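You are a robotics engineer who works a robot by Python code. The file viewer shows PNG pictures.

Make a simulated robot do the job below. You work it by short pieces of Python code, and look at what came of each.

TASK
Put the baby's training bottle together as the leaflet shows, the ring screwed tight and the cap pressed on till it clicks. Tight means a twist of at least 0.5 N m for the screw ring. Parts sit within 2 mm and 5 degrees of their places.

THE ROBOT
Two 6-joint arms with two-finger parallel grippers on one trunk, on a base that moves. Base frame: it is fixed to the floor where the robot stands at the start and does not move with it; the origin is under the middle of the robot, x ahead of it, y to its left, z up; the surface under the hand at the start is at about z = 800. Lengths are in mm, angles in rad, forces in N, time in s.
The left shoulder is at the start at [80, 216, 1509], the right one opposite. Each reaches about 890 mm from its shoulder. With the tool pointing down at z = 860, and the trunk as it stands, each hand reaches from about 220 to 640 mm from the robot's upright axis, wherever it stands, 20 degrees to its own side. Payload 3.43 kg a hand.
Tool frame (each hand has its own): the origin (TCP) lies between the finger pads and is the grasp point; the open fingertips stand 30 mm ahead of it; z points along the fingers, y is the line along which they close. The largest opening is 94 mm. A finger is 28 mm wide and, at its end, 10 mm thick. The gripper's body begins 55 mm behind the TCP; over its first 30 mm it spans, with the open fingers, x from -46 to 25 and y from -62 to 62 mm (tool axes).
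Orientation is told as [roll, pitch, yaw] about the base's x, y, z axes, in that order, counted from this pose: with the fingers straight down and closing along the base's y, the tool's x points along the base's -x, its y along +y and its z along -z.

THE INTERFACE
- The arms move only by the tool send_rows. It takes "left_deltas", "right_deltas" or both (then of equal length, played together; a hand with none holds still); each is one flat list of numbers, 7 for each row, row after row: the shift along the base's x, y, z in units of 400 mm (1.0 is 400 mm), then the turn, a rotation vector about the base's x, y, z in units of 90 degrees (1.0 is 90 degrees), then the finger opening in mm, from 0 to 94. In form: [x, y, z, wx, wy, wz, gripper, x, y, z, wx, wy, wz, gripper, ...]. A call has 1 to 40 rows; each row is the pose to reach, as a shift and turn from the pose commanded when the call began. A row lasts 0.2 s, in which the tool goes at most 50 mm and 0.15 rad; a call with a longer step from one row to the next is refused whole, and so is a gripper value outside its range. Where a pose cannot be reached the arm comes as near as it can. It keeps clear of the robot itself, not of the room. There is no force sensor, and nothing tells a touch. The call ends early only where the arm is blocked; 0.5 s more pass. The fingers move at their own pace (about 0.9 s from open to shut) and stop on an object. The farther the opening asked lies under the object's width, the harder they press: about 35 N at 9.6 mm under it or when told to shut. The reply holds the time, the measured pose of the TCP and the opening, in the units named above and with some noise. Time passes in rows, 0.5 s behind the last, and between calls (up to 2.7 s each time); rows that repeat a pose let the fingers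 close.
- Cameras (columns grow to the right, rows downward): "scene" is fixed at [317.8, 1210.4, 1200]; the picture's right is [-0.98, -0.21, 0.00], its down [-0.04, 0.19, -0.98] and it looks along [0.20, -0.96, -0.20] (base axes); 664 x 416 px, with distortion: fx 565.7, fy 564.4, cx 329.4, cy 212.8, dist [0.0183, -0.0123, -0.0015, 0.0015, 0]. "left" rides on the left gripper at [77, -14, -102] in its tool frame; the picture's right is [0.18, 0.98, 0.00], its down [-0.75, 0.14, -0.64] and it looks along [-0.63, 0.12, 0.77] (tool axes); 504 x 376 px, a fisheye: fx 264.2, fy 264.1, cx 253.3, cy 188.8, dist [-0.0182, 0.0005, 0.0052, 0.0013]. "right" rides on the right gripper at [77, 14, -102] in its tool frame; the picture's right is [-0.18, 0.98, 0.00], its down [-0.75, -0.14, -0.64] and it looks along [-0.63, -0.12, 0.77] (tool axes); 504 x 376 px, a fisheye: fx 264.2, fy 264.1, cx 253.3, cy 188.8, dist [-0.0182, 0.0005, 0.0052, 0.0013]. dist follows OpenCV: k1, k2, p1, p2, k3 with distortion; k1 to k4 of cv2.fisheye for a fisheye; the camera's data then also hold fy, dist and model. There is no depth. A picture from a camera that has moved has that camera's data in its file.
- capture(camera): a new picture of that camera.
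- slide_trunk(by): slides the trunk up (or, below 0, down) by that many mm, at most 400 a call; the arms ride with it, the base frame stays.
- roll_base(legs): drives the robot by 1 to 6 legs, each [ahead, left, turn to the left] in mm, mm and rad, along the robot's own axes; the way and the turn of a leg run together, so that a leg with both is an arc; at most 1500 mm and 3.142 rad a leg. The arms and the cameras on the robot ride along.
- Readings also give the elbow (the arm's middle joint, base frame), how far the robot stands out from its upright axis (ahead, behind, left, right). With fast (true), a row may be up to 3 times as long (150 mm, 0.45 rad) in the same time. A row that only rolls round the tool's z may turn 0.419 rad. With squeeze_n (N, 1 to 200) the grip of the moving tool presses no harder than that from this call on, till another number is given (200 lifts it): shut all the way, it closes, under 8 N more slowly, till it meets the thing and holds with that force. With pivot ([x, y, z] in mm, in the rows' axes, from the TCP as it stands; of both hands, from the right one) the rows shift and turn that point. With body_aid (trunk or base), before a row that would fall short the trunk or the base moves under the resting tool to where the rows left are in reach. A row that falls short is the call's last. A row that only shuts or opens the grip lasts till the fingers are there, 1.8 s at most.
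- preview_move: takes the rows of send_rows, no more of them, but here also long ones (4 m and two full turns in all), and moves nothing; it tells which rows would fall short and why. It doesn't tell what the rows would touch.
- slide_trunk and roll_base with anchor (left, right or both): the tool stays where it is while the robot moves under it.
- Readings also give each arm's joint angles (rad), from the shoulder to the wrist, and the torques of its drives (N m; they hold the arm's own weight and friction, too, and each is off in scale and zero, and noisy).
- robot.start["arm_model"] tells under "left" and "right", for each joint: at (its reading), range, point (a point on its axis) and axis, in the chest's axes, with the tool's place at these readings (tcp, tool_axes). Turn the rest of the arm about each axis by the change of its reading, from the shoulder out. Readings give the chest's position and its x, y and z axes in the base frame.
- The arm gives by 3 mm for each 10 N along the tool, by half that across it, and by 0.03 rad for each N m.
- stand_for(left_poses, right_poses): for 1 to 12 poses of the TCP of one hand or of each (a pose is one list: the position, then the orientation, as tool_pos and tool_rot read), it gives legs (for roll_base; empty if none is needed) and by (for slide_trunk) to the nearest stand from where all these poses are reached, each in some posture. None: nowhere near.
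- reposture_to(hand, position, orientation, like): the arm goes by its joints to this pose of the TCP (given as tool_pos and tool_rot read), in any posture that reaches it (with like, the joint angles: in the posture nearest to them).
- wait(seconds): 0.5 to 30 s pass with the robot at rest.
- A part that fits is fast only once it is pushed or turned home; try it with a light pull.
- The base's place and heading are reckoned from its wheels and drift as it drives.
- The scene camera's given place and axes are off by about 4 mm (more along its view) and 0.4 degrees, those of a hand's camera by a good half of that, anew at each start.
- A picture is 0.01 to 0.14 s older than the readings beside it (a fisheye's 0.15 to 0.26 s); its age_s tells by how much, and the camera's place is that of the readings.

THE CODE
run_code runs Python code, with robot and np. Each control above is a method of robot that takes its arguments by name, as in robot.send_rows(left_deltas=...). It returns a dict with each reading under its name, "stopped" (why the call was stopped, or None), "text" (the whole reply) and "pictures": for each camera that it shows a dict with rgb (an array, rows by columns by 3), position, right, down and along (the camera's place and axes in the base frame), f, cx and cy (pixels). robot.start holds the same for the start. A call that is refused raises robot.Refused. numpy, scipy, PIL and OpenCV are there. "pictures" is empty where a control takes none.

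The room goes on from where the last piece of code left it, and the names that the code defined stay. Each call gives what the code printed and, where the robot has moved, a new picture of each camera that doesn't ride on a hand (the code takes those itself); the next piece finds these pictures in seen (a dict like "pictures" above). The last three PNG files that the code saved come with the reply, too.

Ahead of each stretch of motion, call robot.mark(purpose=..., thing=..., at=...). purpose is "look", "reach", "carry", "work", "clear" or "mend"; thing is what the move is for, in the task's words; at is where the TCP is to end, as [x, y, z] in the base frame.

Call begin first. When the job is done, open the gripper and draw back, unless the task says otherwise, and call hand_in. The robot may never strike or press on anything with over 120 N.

Request:
begin()

```text
The code runs in /workdir/runs/start0.
clock: 0.0
left_tool_pos: [524.9, 383.9, 1001.2]
left_tool_rot: [-0.001, -0.001, 0.0]
left_width: 93.9
left_joint angles: [0.36, 0.34, 0.0, 1.415, 0.0, -1.756, -0.36]
left_joint torques: [0.42, 14.75, 0.17, 6.74, -0.02, -0.05, -0.04]
left_elbow: [226.9, 269.1, 1178.5]
right_tool_pos: [518.4, -116.6, 1069.8]
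right_tool_rot: [0.0, 0.0, 0.001]
right_width: 93.9
right_joint angles: [-0.223, 0.307, 0.0, 1.682, 0.0, -1.99, 0.223]
right_joint torques: [-0.32, 13.65, 0.18, 5.85, 0.05, 0.02, 0.05]
right_elbow: [220.5, -183.8, 1175.4]
trunk travel left (down, up): [-840.0, 0.0]
robot x, y, heading: [2.7, -0.7, -0.001]
stands out: [574.0, 332.0, 445.0, 304.0]
chest position: [0.7, -0.2, 1514.1]
chest axes: [[1.0, 0.0, -0.0002], [0.0, 1.0, -0.0001], [0.0002, 0.0001, 1.0]]
at 0 s; pictures: scene
```

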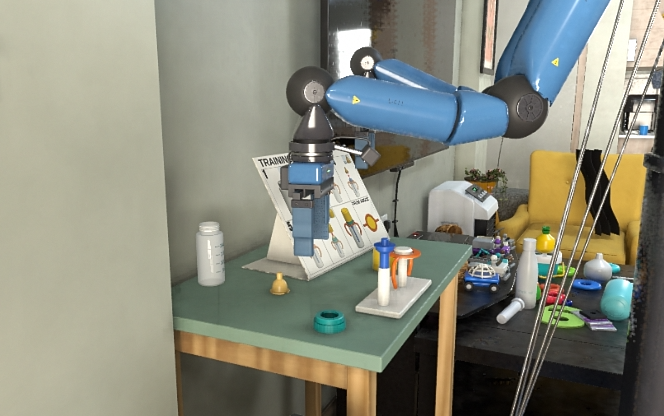

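```python
from PIL import Image
import cv2, json
print(robot.start.keys())
print(robot.start['arm_model'])
def save(p,name,s=2):
    im=Image.fromarray(p['rgb']); im=im.resize((im.width*s,im.height*s),Image.LANCZOS); im.save(name)
P={}
for c in ['scene','left','right']:
    r=robot.capture(camera=c)
    p=r['pictures'][c]; P[c+'0']=p
    print({k:v for k,v in p.items() if k!='rgb'})
    save(p,c+'0.png',2 if c=='scene' else 3)
print(r['text'])
```

```text
dict_keys(['stopped', 'text', 'clock', 'left_tool_pos', 'left_tool_rot', 'left_width', 'left_joint angles', 'left_joint torques', 'left_elbow', 'right_tool_pos', 'right_tool_rot', 'right_width', 'right_joint angles', 'right_joint torques', 'right_elbow', 'trunk travel left (down, up)', 'robot x, y, heading', 'stands out', 'chest position', 'chest axes', 'pictures', 'arm_model'])
{'left': {'at': [0.36006, 0.34016, 0.0, 1.41546, 0.0, -1.75563, -0.36006], 'range': [[-1.8675, 1.8675], [-1.15192, 2.16421], [0.0, 0.0], [0.03491, 2.56563], [-2.86234, 2.86234], [-2.00713, 2.00713], [-3.00197, 3.00197]], 'point': [[79.6, 215.5, 97.1], [79.6, 215.5, -4.8], [113.6, 228.3, -107.2], [225.6, 270.5, -334.0], [325.4, 308.1, -351.7], [524.1, 382.8, -312.0], [524.1, 382.8, -382.0]], 'axis': [[-0.0002, -0.0001, 1.0], [0.3523, -0.9359, 0.0], [0.0, 0.0, 0.0], [0.3523, -0.9359, 0.0], [-0.9199, -0.3463, -0.1841], [0.3523, -0.9359, 0.0], [-0.0002, -0.0001, 1.0]], 'slides': [False, False, False, False, False, False, False], 'tcp': [524.1, 382.8, -517.0], 'tool_axes': [[-1.0, 0.0, -0.0002], [0.0, 1.0, 0.0001], [0.0002, 0.0001, -1.0]]}, 'right': {'at': [-0.22323, 0.30631, 0.0, 1.6825, -0.00017, -1.9888, 0.22323], 'range': [[-1.8675, 1.8675], [-1.15192, 2.16421], [0.0, 0.0], [0.03491, 2.56563], [-2.86234, 2.86234], [-2.00713, 2.00713], [-3.00197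, 3.00197]], 'point': [[79.6, -215.7, 97.1], [79.6, -215.7, -4.8], [111.6, -208.5, -108.4], [220.7, -183.7, -339.2], [325.9, -159.8, -331.7], [518.4, -116.1, -244.0], [518.4, -116.1, -314.0]], 'axis': [[0.0002, 0.0001, -1.0], [0.2214, -0.9752, 0.0], [0.0, 0.0, 0.0], [0.2214, -0.9752, 0.0], [0.8911, 0.2023, 0.4062], [0.2213, -0.9752, 0.0001], [0.0003, 0.0, -1.0]], 'slides': [False, False, False, False, False, False, False], 'tcp': [518.4, -116.1, -449.0], 'tool_axes': [[-1.0, 0.0001, -0.0003], [0.0001, 1.0, 0.0], [0.0003, 0.0, -1.0]]}}
{'position': array([ 317.8, 1210.4, 1200. ]), 'right': array([-0.9786, -0.2056,  0.    ]), 'down': array([-0.0402,  0.1916, -0.9807]), 'along': array([ 0.2016, -0.9597, -0.1957]), 'f': 565.7, 'cx': 329.4, 'cy': 212.8, 'fy': 564.4, 'dist': array([ 0.0183, -0.0123, -0.0015,  0.0015,  0.    ]), 'model': 'radial', 'age_s': 0.039}
{'position': array([ 447.3,  368.3, 1103.5]), 'right': array([-0.1837,  0.983 ,  0.0015]), 'down': array([0.7527, 0.1397, 0.6434]), 'along': array([ 0.6322,  0.1193, -0.7655]), 'f': 264.2, 'cx': 253.3, 'cy': 188.8, 'fy': 264.1, 'dist': array([-0.0182,  0.0005,  0.0052,  0.0013]), 'model': 'fisheye', 'age_s': 0.184}
{'position': array([ 440.9, -103.6, 1172.1]), 'right': array([0.1836, 0.983 , 0.001 ]), 'down': array([ 0.754 , -0.1415,  0.6414]), 'along': array([ 0.6306, -0.1171, -0.7672]), 'f': 264.2, 'cx': 253.3, 'cy': 188.8, 'fy': 264.1, 'dist': array([-0.0182,  0.0005,  0.0052,  0.0013]), 'model': 'fisheye', 'age_s': 0.247}
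taken
at 0 s; pictures: scene0.png, left0.png, right0.png
```

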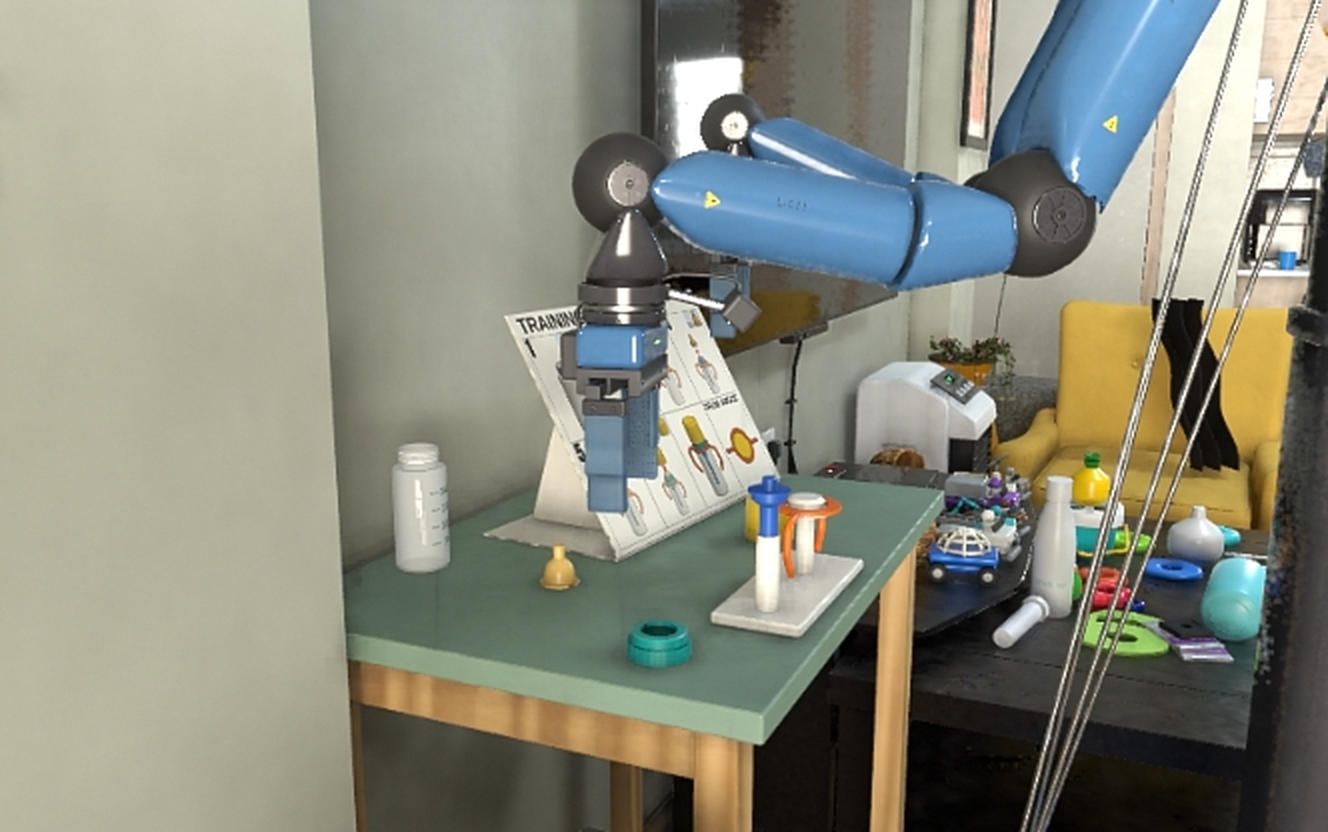

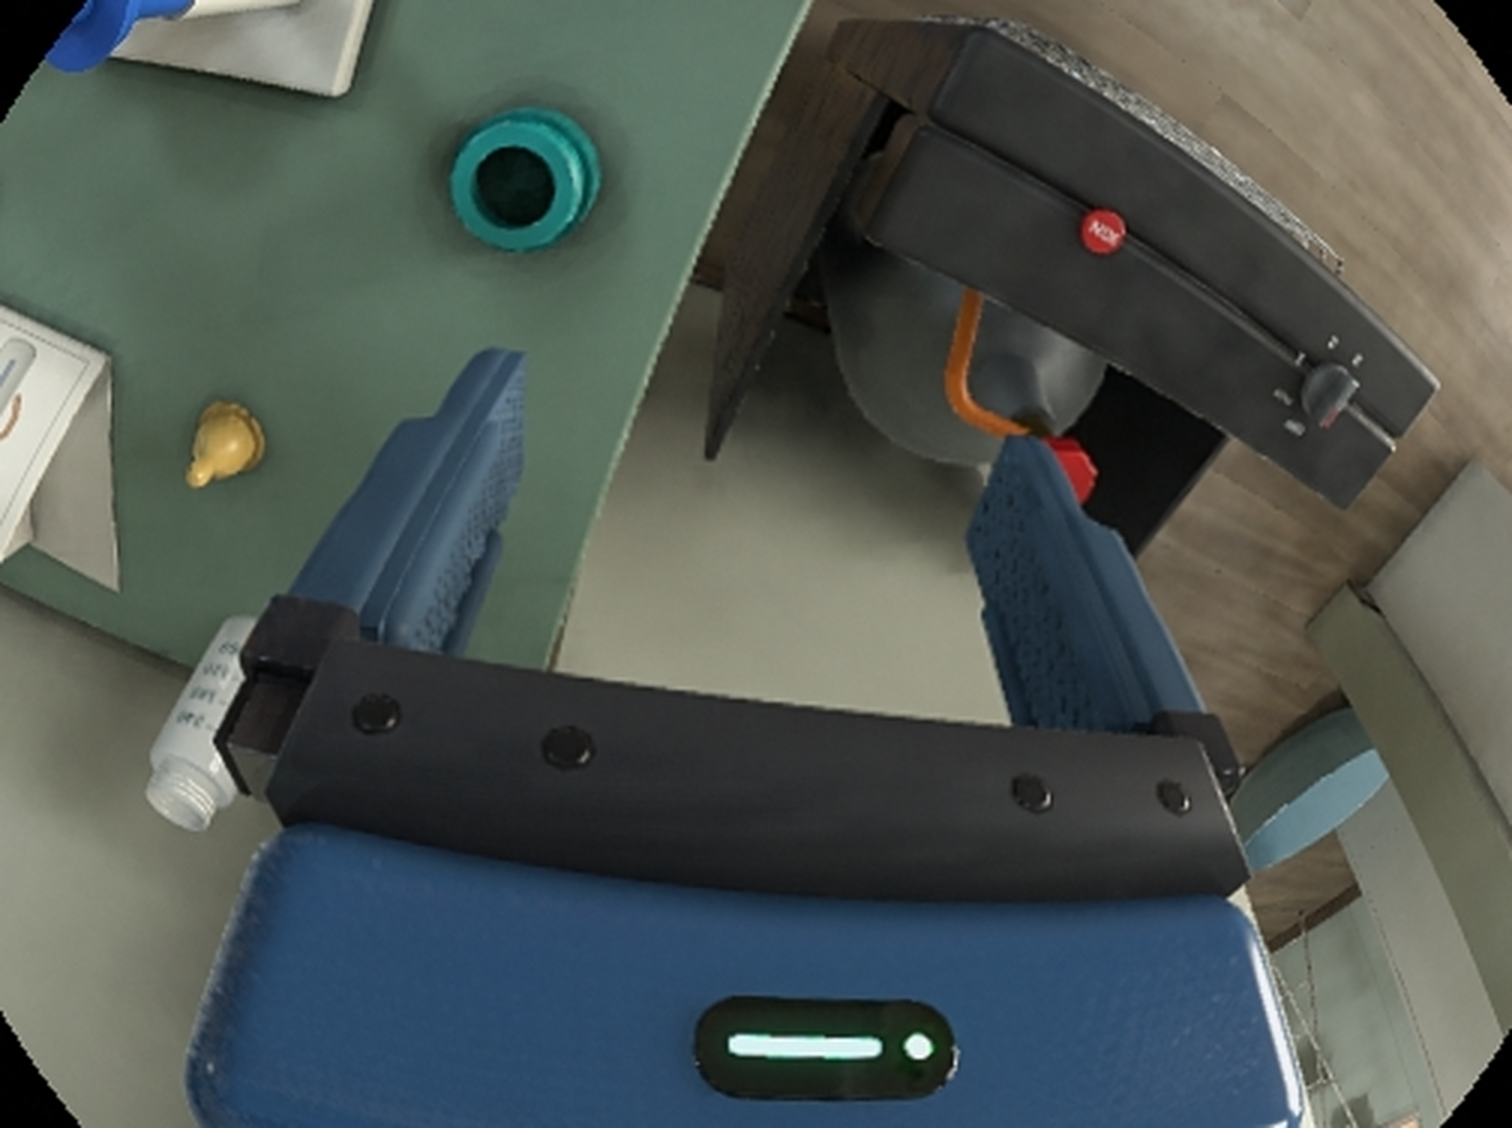

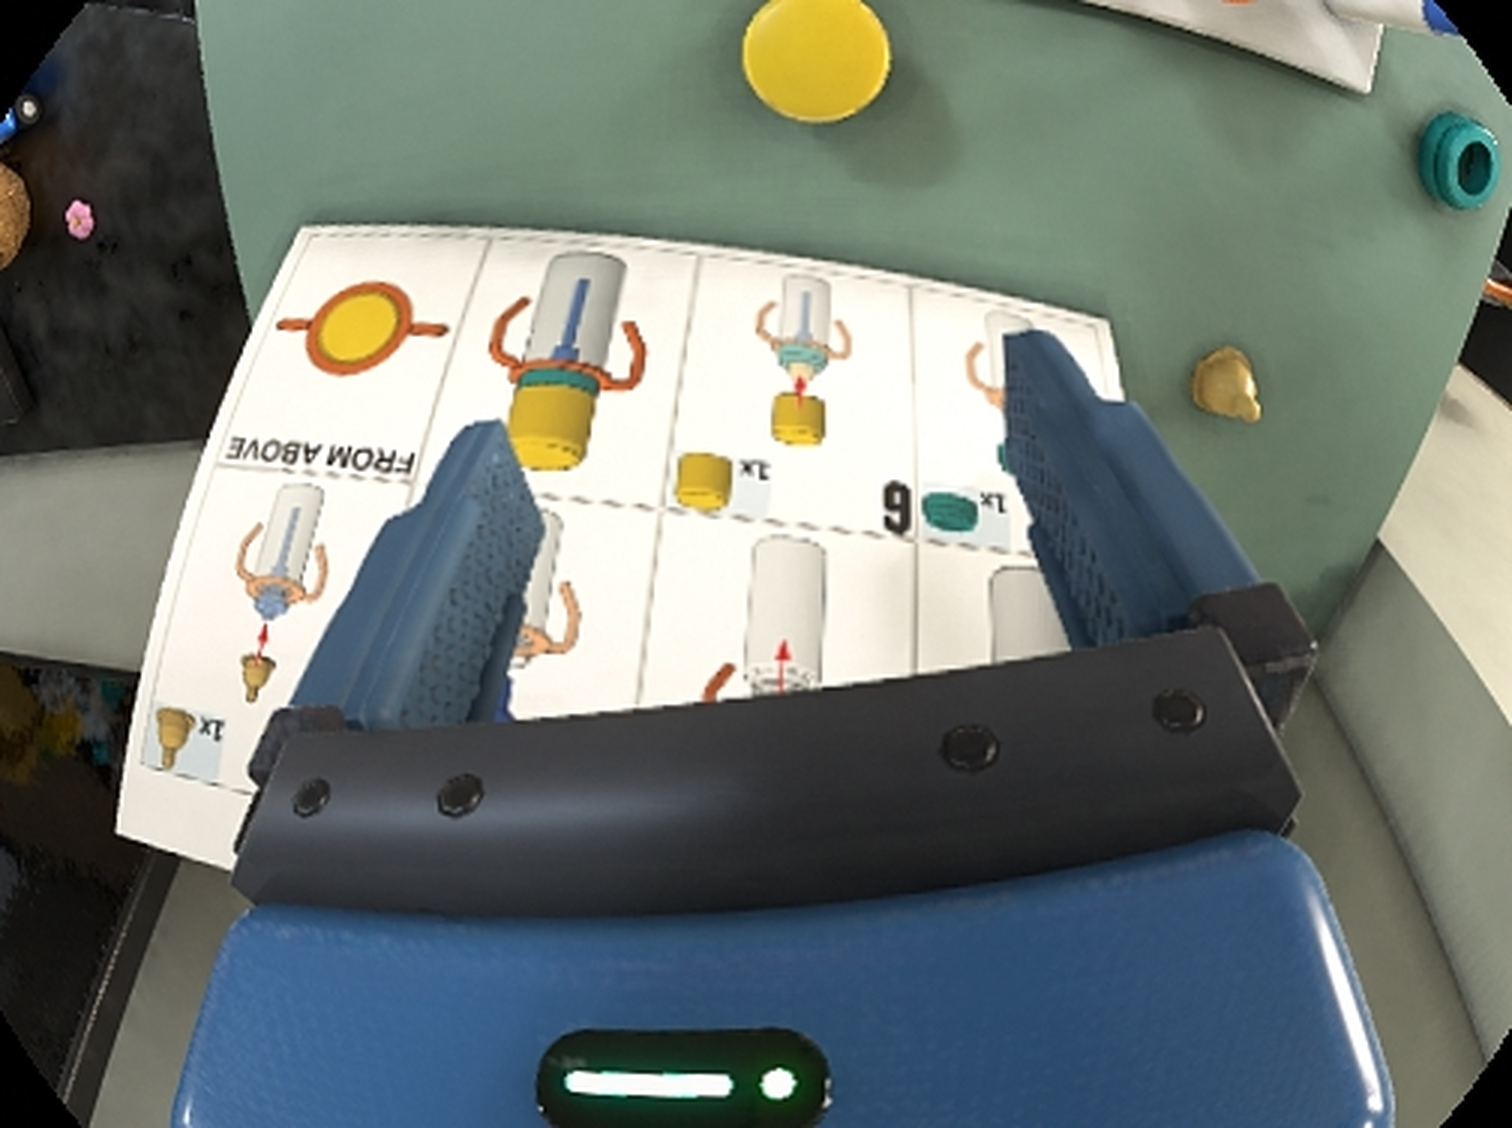

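```python
def crop(p,box,name,s=6,rot=0):
    im=Image.fromarray(p['rgb'] if isinstance(p,dict) else p).crop(box); im=im.resize((im.width*s,im.height*s),Image.BICUBIC)
    if rot: im=im.rotate(rot,expand=True)
    im.save(name)
def avg(c,n=8):
    ims=[];
    for i in range(n):
        p=robot.capture(camera=c)['pictures'][c]; ims.append(p['rgb'].astype(float))
    p=dict(p); p['rgb']=np.clip(np.mean(ims,0)+.5,0,255).astype(np.uint8); return p
for c in ['scene','left','right']:
    P[c+'0']=avg(c)
crop(P['right0'],(30,60,390,300),'a.png',4,180)
crop(P['scene0'],(240,140,440,340),'b.png',7)
crop(P['scene0'],(170,200,370,350),'c.png',7)
```

```text
at 0 s; pictures: a.png, b.png, c.png
```

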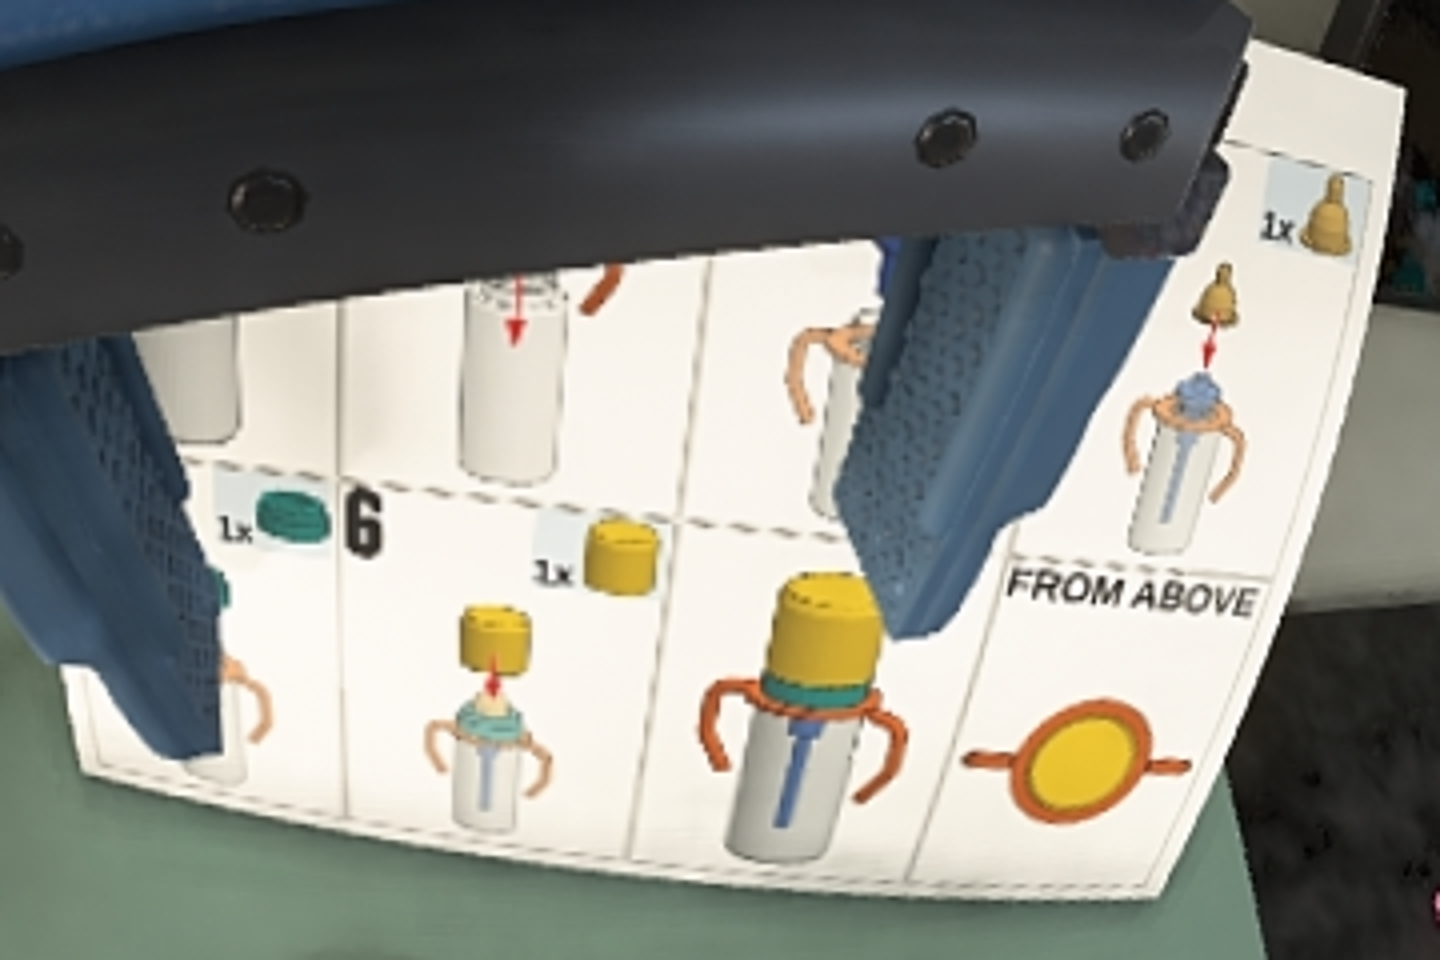

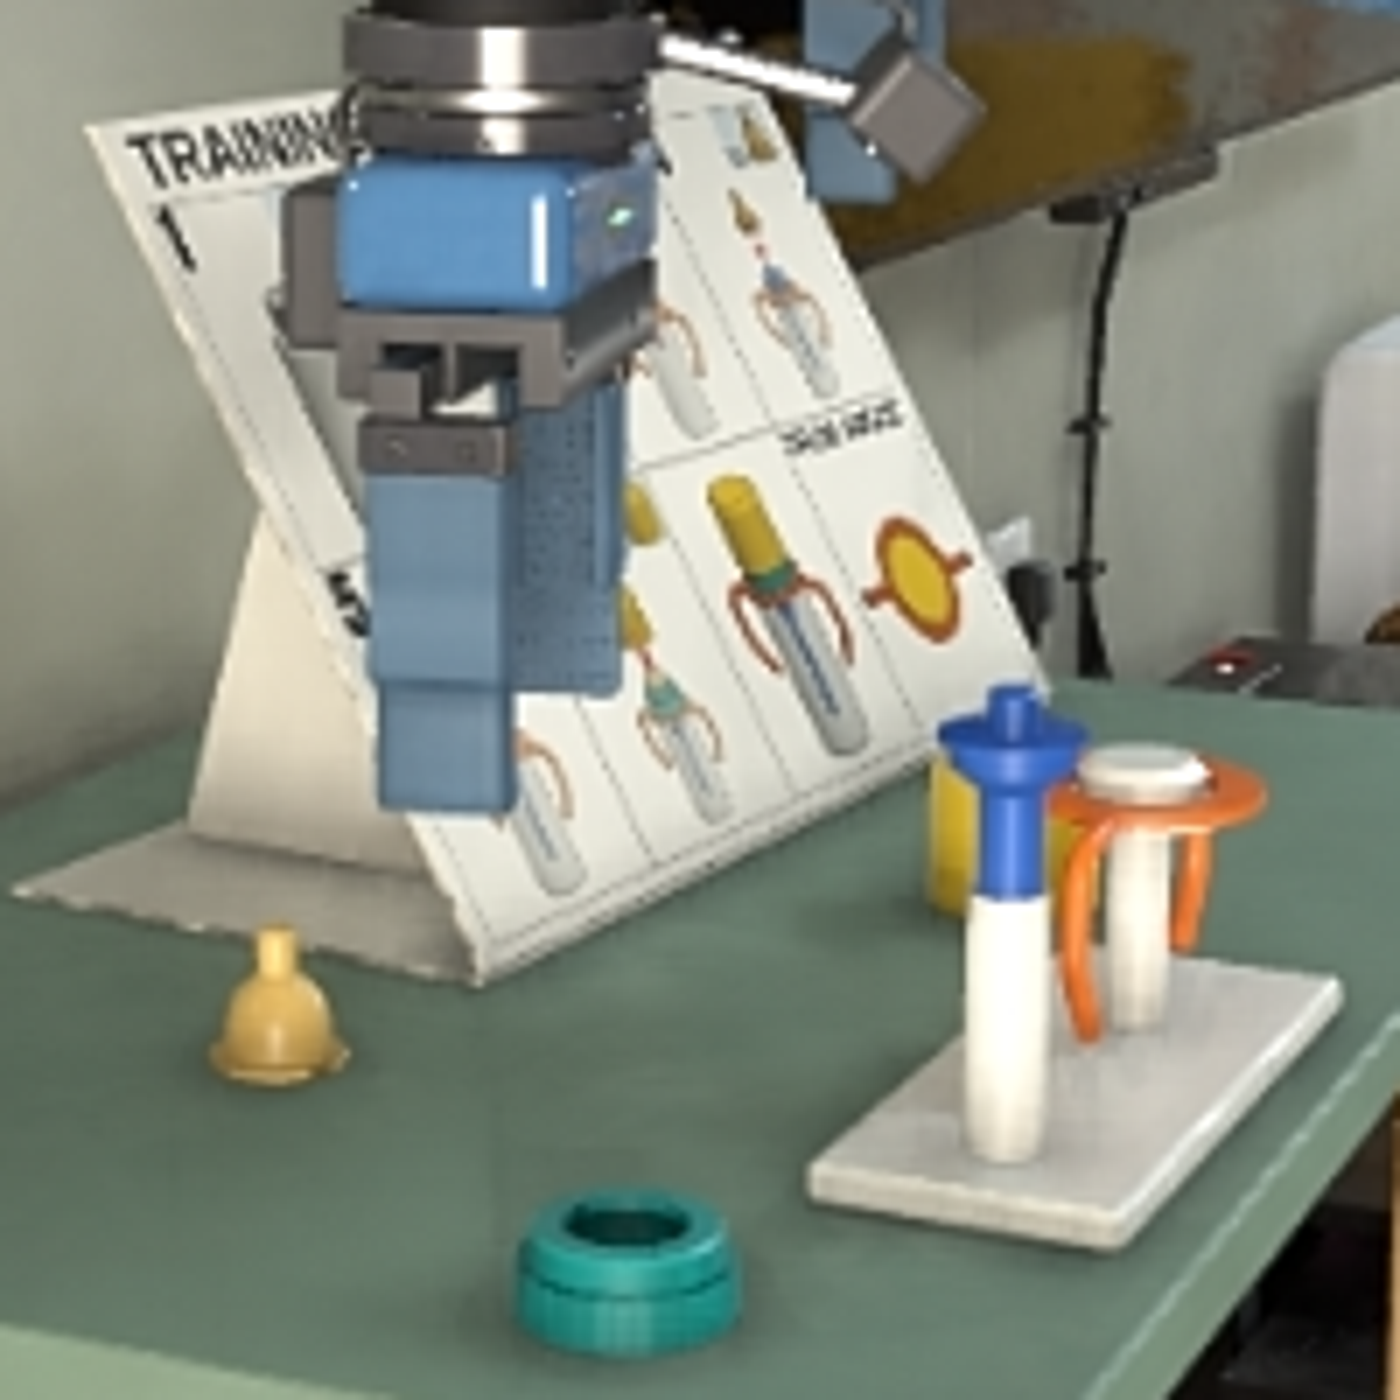

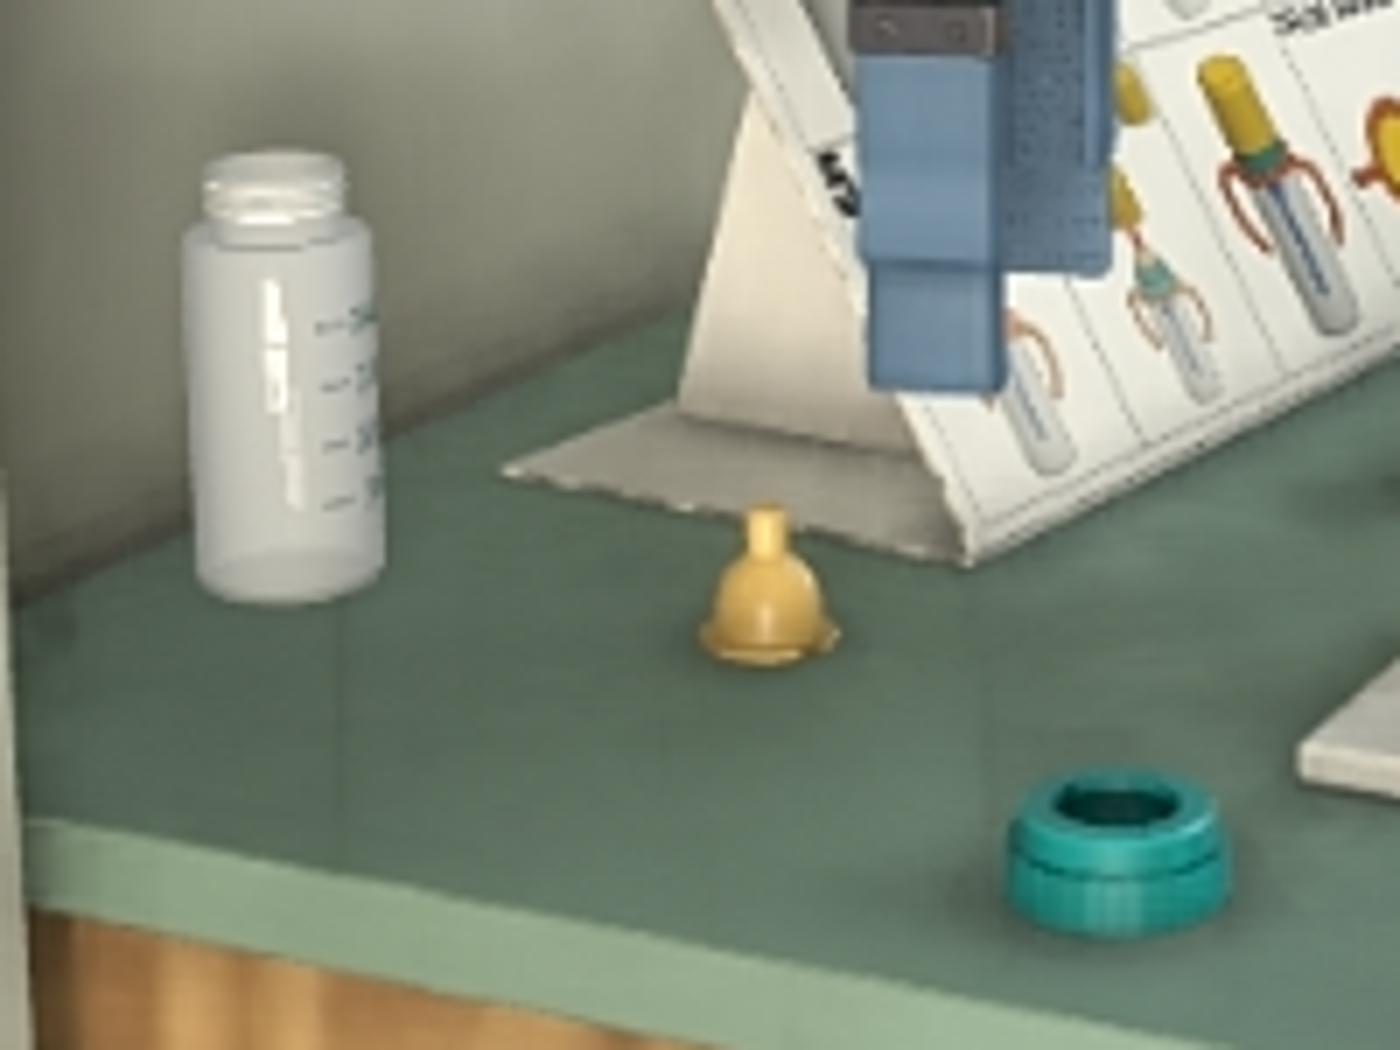

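```python
from scipy.spatial.transform import Rotation as Rot
from scipy.optimize import least_squares
def K(p): return np.array([[p['f'],0,p['cx']],[0,p['fy'],p['cy']],[0,0,1.]])
def Rc(p):
    M=np.array([p['right'],p['down'],p['along']]).T
    u,s,vt=np.linalg.svd(M); return u@vt
def rays(p,uv):
    uv=np.array(uv,float).reshape(-1,1,2)
    if p['model']=='fisheye':
        x=(uv[:,0,0]-p['cx'])/p['f']; y=(uv[:,0,1]-p['cy'])/p['fy']
        td=np.hypot(x,y); t=td.copy(); k=p['dist']
        for i in range(20): t=td/(1+k[0]*t**2+k[1]*t**4+k[2]*t**6+k[3]*t**8)
        s=np.sin(t)/np.maximum(td,1e-9)
        d=np.c_[x*s,y*s,np.cos(t)]
    else:
        n=cv2.undistortPoints(uv,K(p),np.array(p['dist']))[:,0]
        d=np.c_[n,np.ones(len(n))]; d/=np.linalg.norm(d,axis=1)[:,None]
    return d@Rc(p).T
def proj(p,X):
    X=np.array(X,float).reshape(-1,3); c=(X-p['position'])@Rc(p)
    if p['model']=='fisheye':
        r=np.hypot(c[:,0],c[:,1]); t=np.arctan2(r,c[:,2]); k=p['dist']
        td=t*(1+k[0]*t**2+k[1]*t**4+k[2]*t**6+k[3]*t**8); s=td/np.maximum(r,1e-9)
        return np.c_[p['cx']+p['f']*c[:,0]*s,p['cy']+p['fy']*c[:,1]*s]
    return cv2.projectPoints(c,np.zeros(3),np.zeros(3),K(p),np.array(p['dist']))[0][:,0]
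def onz(p,uv,z):
    d=rays(p,uv); t=(z-p['position'][2])/d[:,2]; return p['position']+d*t[:,None]
def tri(obs):
    A=np.zeros((3,3));b=np.zeros(3)
    for p,uv in obs:
        d=rays(p,uv)[0]; M=np.eye(3)-np.outer(d,d); A+=M; b+=M@p['position']
    X=np.linalg.solve(A,b)
    return X,[np.round(proj(p,X)[0]-np.array(uv),1) for p,uv in obs]
np.set_printoptions(precision=1,suppress=True,linewidth=160)
S,L,R=P['scene0'],P['left0'],P['right0']
def px(x,y,box,s): return (box[0]+(x+.5)/s-.5, box[1]+(y+.5)/s-.5)
b=(240,140); c=(170,200)
print('teat tip',tri([(S,px(768,507,c,7)),(L,px(198,478,(0,0),3)),(R,px(1251,413,(0,0),3))]))
print('ring top',tri([(S,px(1118,803,c,7)),(L,px(514,186,(0,0),3)),(R,px(1474,166,(0,0),3))]))
print('bottle top',tri([(S,px(275,172,c,7)),(L,px(180,800,(0,0),3))]))
print('leaf corner',tri([(S,px(970,565,c,7)),(L,px(110,357,(0,0),3)),(R,px(1110,321,(0,0),3))]))
print('rack corner',tri([(S,px(810,1170,b,7)),(R,px(1368,90,(0,0),3))]))
print('cap top',onz(R,px(816,57,(0,0),3),855))
print('table corners',onz(S,[px(762,713,(0,0),2),px(942,490,(0,0),2),px(345,633,(0,0),2)],800))
print('vent base',onz(S,px(1005,1145,b,7),810),'handle post',onz(S,px(1137,1020,b,7),810))
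print('bottle base',onz(S,px(290,570,c,7),800))
print('leaflet',onz(R,[px(303,228,(0,0),3),px(1110,321,(0,0),3)],800),onz(S,px(502,470,c,7),800))
```

```text
teat tip (array([655.2, 128.9, 843.5]), [array([-1.8,  2.6]), array([-4.5, -1.2]), array([2.3, 0.7])])
ring top (array([514.1, 289.9, 827.1]), [array([-1.5,  1.3]), array([-2.5, -3.6]), array([1.4, 1.3])])
bottle top (array([805.3, 120.1, 938. ]), [array([0.9, 2.1]), array([-0.6,  2.8])])
leaf corner (array([612.1,  52.6, 806.2]), [array([-1.4,  1.5]), array([-2.7, -1.5]), array([1.4, 0.7])])
rack corner (array([478.8, 205.4, 815.1]), [array([0., 0.]), array([0., 0.])])
cap top [[459.3 -85.6 855. ]]
table corners [[ 410.2  374.6  800. ]
 [ 246.7 -381.8  800. ]
 [ 814.3  286.5  800. ]]
vent base [[430.9 161.5 810. ]] handle post [[403.9  44.6 810. ]]
bottle base [[829.   73.3 800. ]]
leaflet [[ 475.1 -353.3  800. ]
 [ 613.5   52.7  800. ]] [[801.8 -46.2 800. ]]
at 0 s; pictures: none, as the robot has not moved
```

```python
def ortho(p,z,xr,yr,res):
    xs=np.arange(xr[1],xr[0],-res); ys=np.arange(yr[1],yr[0],-res)
    Y,X=np.meshgrid(ys,xs); pts=np.c_[X.ravel(),Y.ravel(),np.full(X.size,z)]
    uv=proj(p,pts).astype(np.float32); 
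    bad=((pts-p['position'])@p['along'])<0; uv[bad]=-10
    im=cv2.remap(p['rgb'],uv[:,0].reshape(X.shape),uv[:,1].reshape(X.shape),cv2.INTER_CUBIC)
    return im
def grid(im,xr,yr,res,step):
    im=im.copy()
    for x in np.arange(np.ceil(xr[0]/step)*step,xr[1],step):
        v=int((xr[1]-x)/res); cv2.line(im,(0,v),(im.shape[1],v),(255,255,0),1); cv2.putText(im,str(int(x)),(2,v-2),0,0.45,(255,0,0),1)
    for y in np.arange(np.ceil(yr[0]/step)*step,yr[1],step):
        u=int((yr[1]-y)/res); cv2.line(im,(u,0),(u,im.shape[0]),(255,255,0),1); cv2.putText(im,str(int(y)),(u+2,12),0,0.45,(255,0,0),1)
    return im
xr,yr=(200,950),(-450,450)
ims=[ortho(p,800,xr,yr,0.8) for p in (L,R)]
m=ims[0].copy(); m[:,int(330/0.8):]=ims[1][:,int(330/0.8):]
Image.fromarray(grid(m,xr,yr,0.8,100)).save('a.png')
Image.fromarray(grid(ortho(S,800,xr,yr,0.8),xr,yr,0.8,100)).save('b.png')
xr,yr=(-200,1600),(-200,2000)
Image.fromarray(grid(ortho(L,0,xr,yr,2),xr,yr,2,200)).save('c.png')
```

```text
at 0 s; pictures: a.png, b.png, c.png
```

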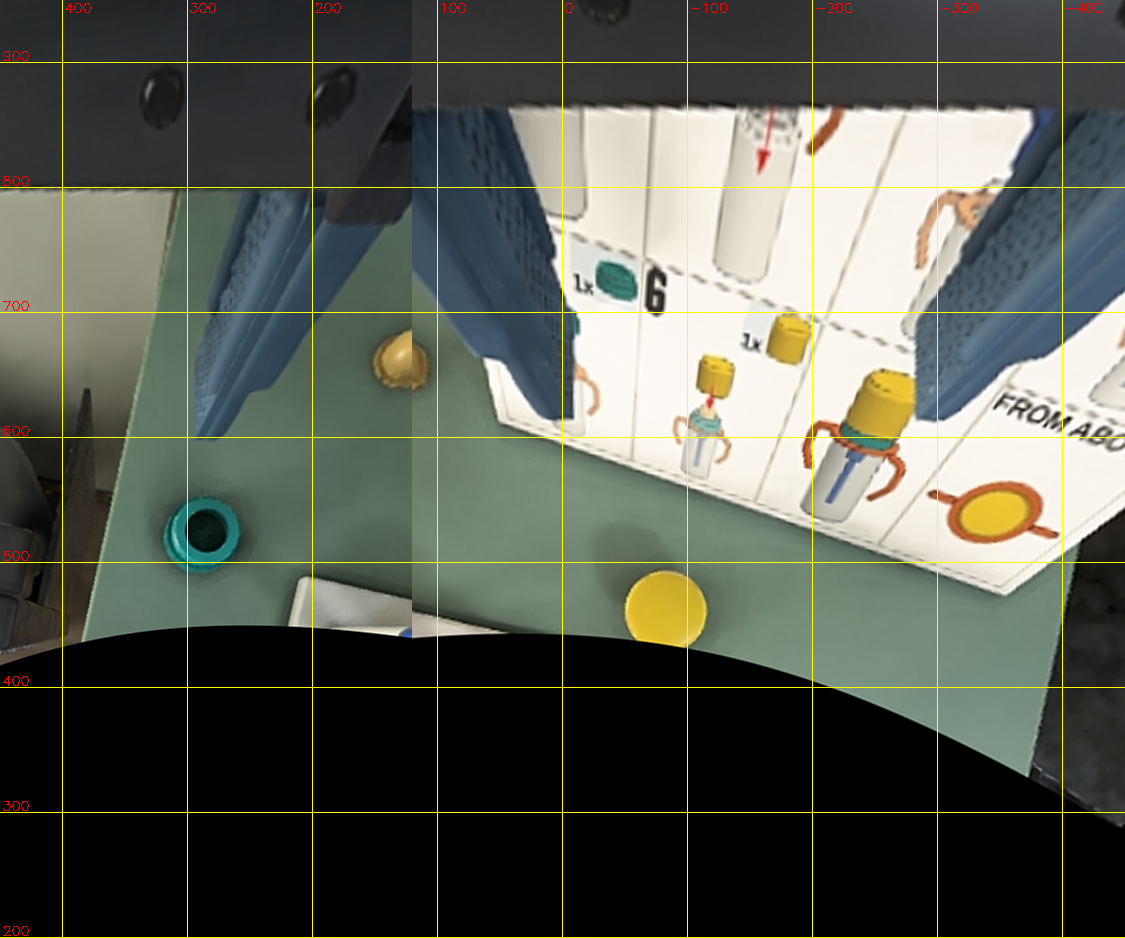

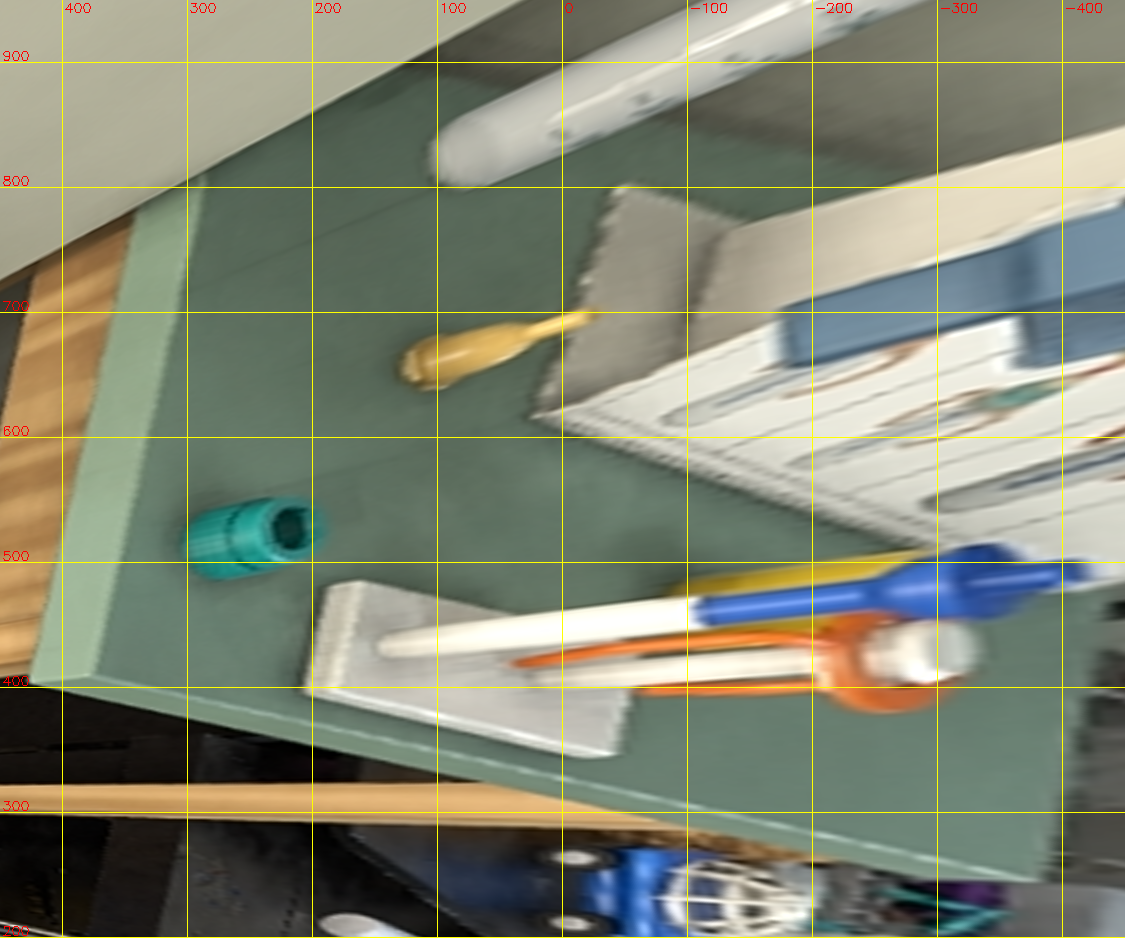

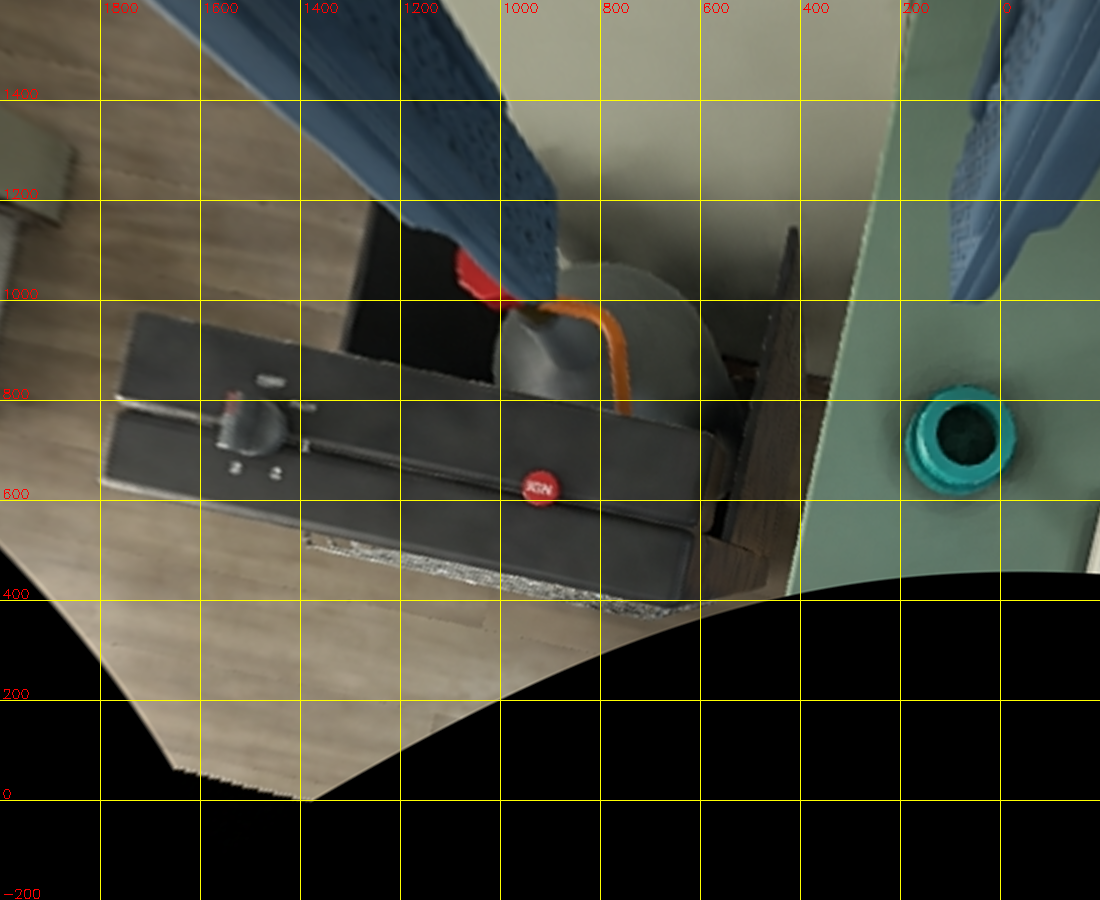

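```python
R0=np.diag([-1.,1,-1])
def RT(rpy): return Rot.from_euler('xyz',rpy).as_matrix()@R0
def ori(yaw,tilt=0,spin=0):
    return (Rot.from_euler('z',yaw,degrees=True)*Rot.from_euler('y',-tilt,degrees=True)).as_matrix()@R0@Rot.from_euler('z',spin,degrees=True).as_matrix()
def rpy(M): return Rot.from_matrix(M@R0).as_euler('xyz')
r=robot.capture(camera='left'); print(r.keys())
for i in range(4):
    r=robot.capture(camera='left'); print(r['pictures']['left']['position'],r['pictures']['left']['along']*1000,r.get('left_tool_pos'),r.get('left_tool_rot'))
AM=robot.start['arm_model']
def fk(h,q):
    m=AM[h]; T=np.eye(4); pts=[]
    for i in range(7):
        p=np.array(m['point'][i]); a=np.array(m['axis'][i]); pts.append(T[:3,:3]@p+T[:3,3])
        if np.linalg.norm(a)<.5: continue
        Ri=Rot.from_rotvec(a/np.linalg.norm(a)*(q[i]-m['at'][i])).as_matrix()
        Ti=np.eye(4); Ti[:3,:3]=Ri; Ti[:3,3]=p-Ri@p; T=T@Ti
    return T[:3,:3]@np.array(m['tcp'])+T[:3,3], T[:3,:3]@np.array(m['tool_axes']).T, np.array(pts)
def ik(h,pos,M,chest,q0):
    idx=[0,1,3,4,5,6]; rg=np.array(AM[h]['range'])[idx]
    def f(x):
        q=np.zeros(7); q[idx]=x; p,Rm,_=fk(h,q)
        return np.r_[p+chest-pos,300*Rot.from_matrix(Rm@M.T).as_rotvec()]
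    s=least_squares(f,np.clip(np.array(q0)[idx],rg[:,0]+1e-4,rg[:,1]-1e-4),bounds=(rg[:,0],rg[:,1]))
    q=np.zeros(7); q[idx]=s.x; return q,np.linalg.norm(s.fun),fk(h,q)[2]+chest
# leaflet corners
print('TR',tri([(S,px(765,92,b,7)),(R,px(118,832,(0,0),3))]))
print('BR',onz(R,px(303,228,(0,0),3),806))
# overlay fingers
def draw(p,curves,box,name,s=6,col=(255,0,0)):
    im=Image.fromarray(p['rgb']).crop(box); im=np.array(im.resize((im.width*s,im.height*s),Image.BICUBIC))
    for cv in curves:
        uv=(proj(p,cv)-np.array(box[:2])+.5)*s-.5
        for u in uv:
            if np.all(np.abs(u)<1e4): cv2.circle(im,(int(round(u[0]*16)),int(round(u[1]*16))),20,col,-1,cv2.LINE_AA,4)
    Image.fromarray(im).save(name)
def seg(a,b_,n=15): return np.linspace(a,b_,n)
def fingers(pos,M,w):
    out=[]
    for sg in (-1,1):
        c=[[-14,sg*w/2,30],[14,sg*w/2,30],[14,sg*(w/2+10),30],[-14,sg*(w/2+10),30]]
        for i in range(4): out.append(seg(c[i],c[(i+1)%4],8))
        for x in (-14,14): out.append(seg([x,sg*w/2,30],[x,sg*w/2,-30]))
    return [o@M.T+pos for o in out]
st=robot.start
fl=fingers(np.array(st['left_tool_pos']),RT(st['left_tool_rot']),93.9); fr=fingers(np.array(st['right_tool_pos']),RT(st['right_tool_rot']),93.9)
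draw(S,fl+fr,(270,120,400,280),'a.png',7)
draw(L,fl,(110,90,400,250),'b.png',5)
draw(R,fr,(110,90,400,250),'c.png',5)
```

```text
dict_keys(['stopped', 'text', 'taken', 'pictures'])
[ 447.3  368.3 1103.5] [ 632.2  119.3 -765.5] None None
[ 447.3  368.3 1103.5] [ 632.2  119.3 -765.5] None None
[ 447.3  368.3 1103.5] [ 632.2  119.3 -765.5] None None
[ 447.3  368.3 1103.5] [ 632.2  119.3 -765.5] None None
TR (array([ 602. , -383.7, 1061.7]), [array([-2. , -3.3]), array([-0.2, -9.5])])
BR [[ 474.5 -349.2  806. ]]
at 0 s; pictures: a.png, b.png, c.png
```

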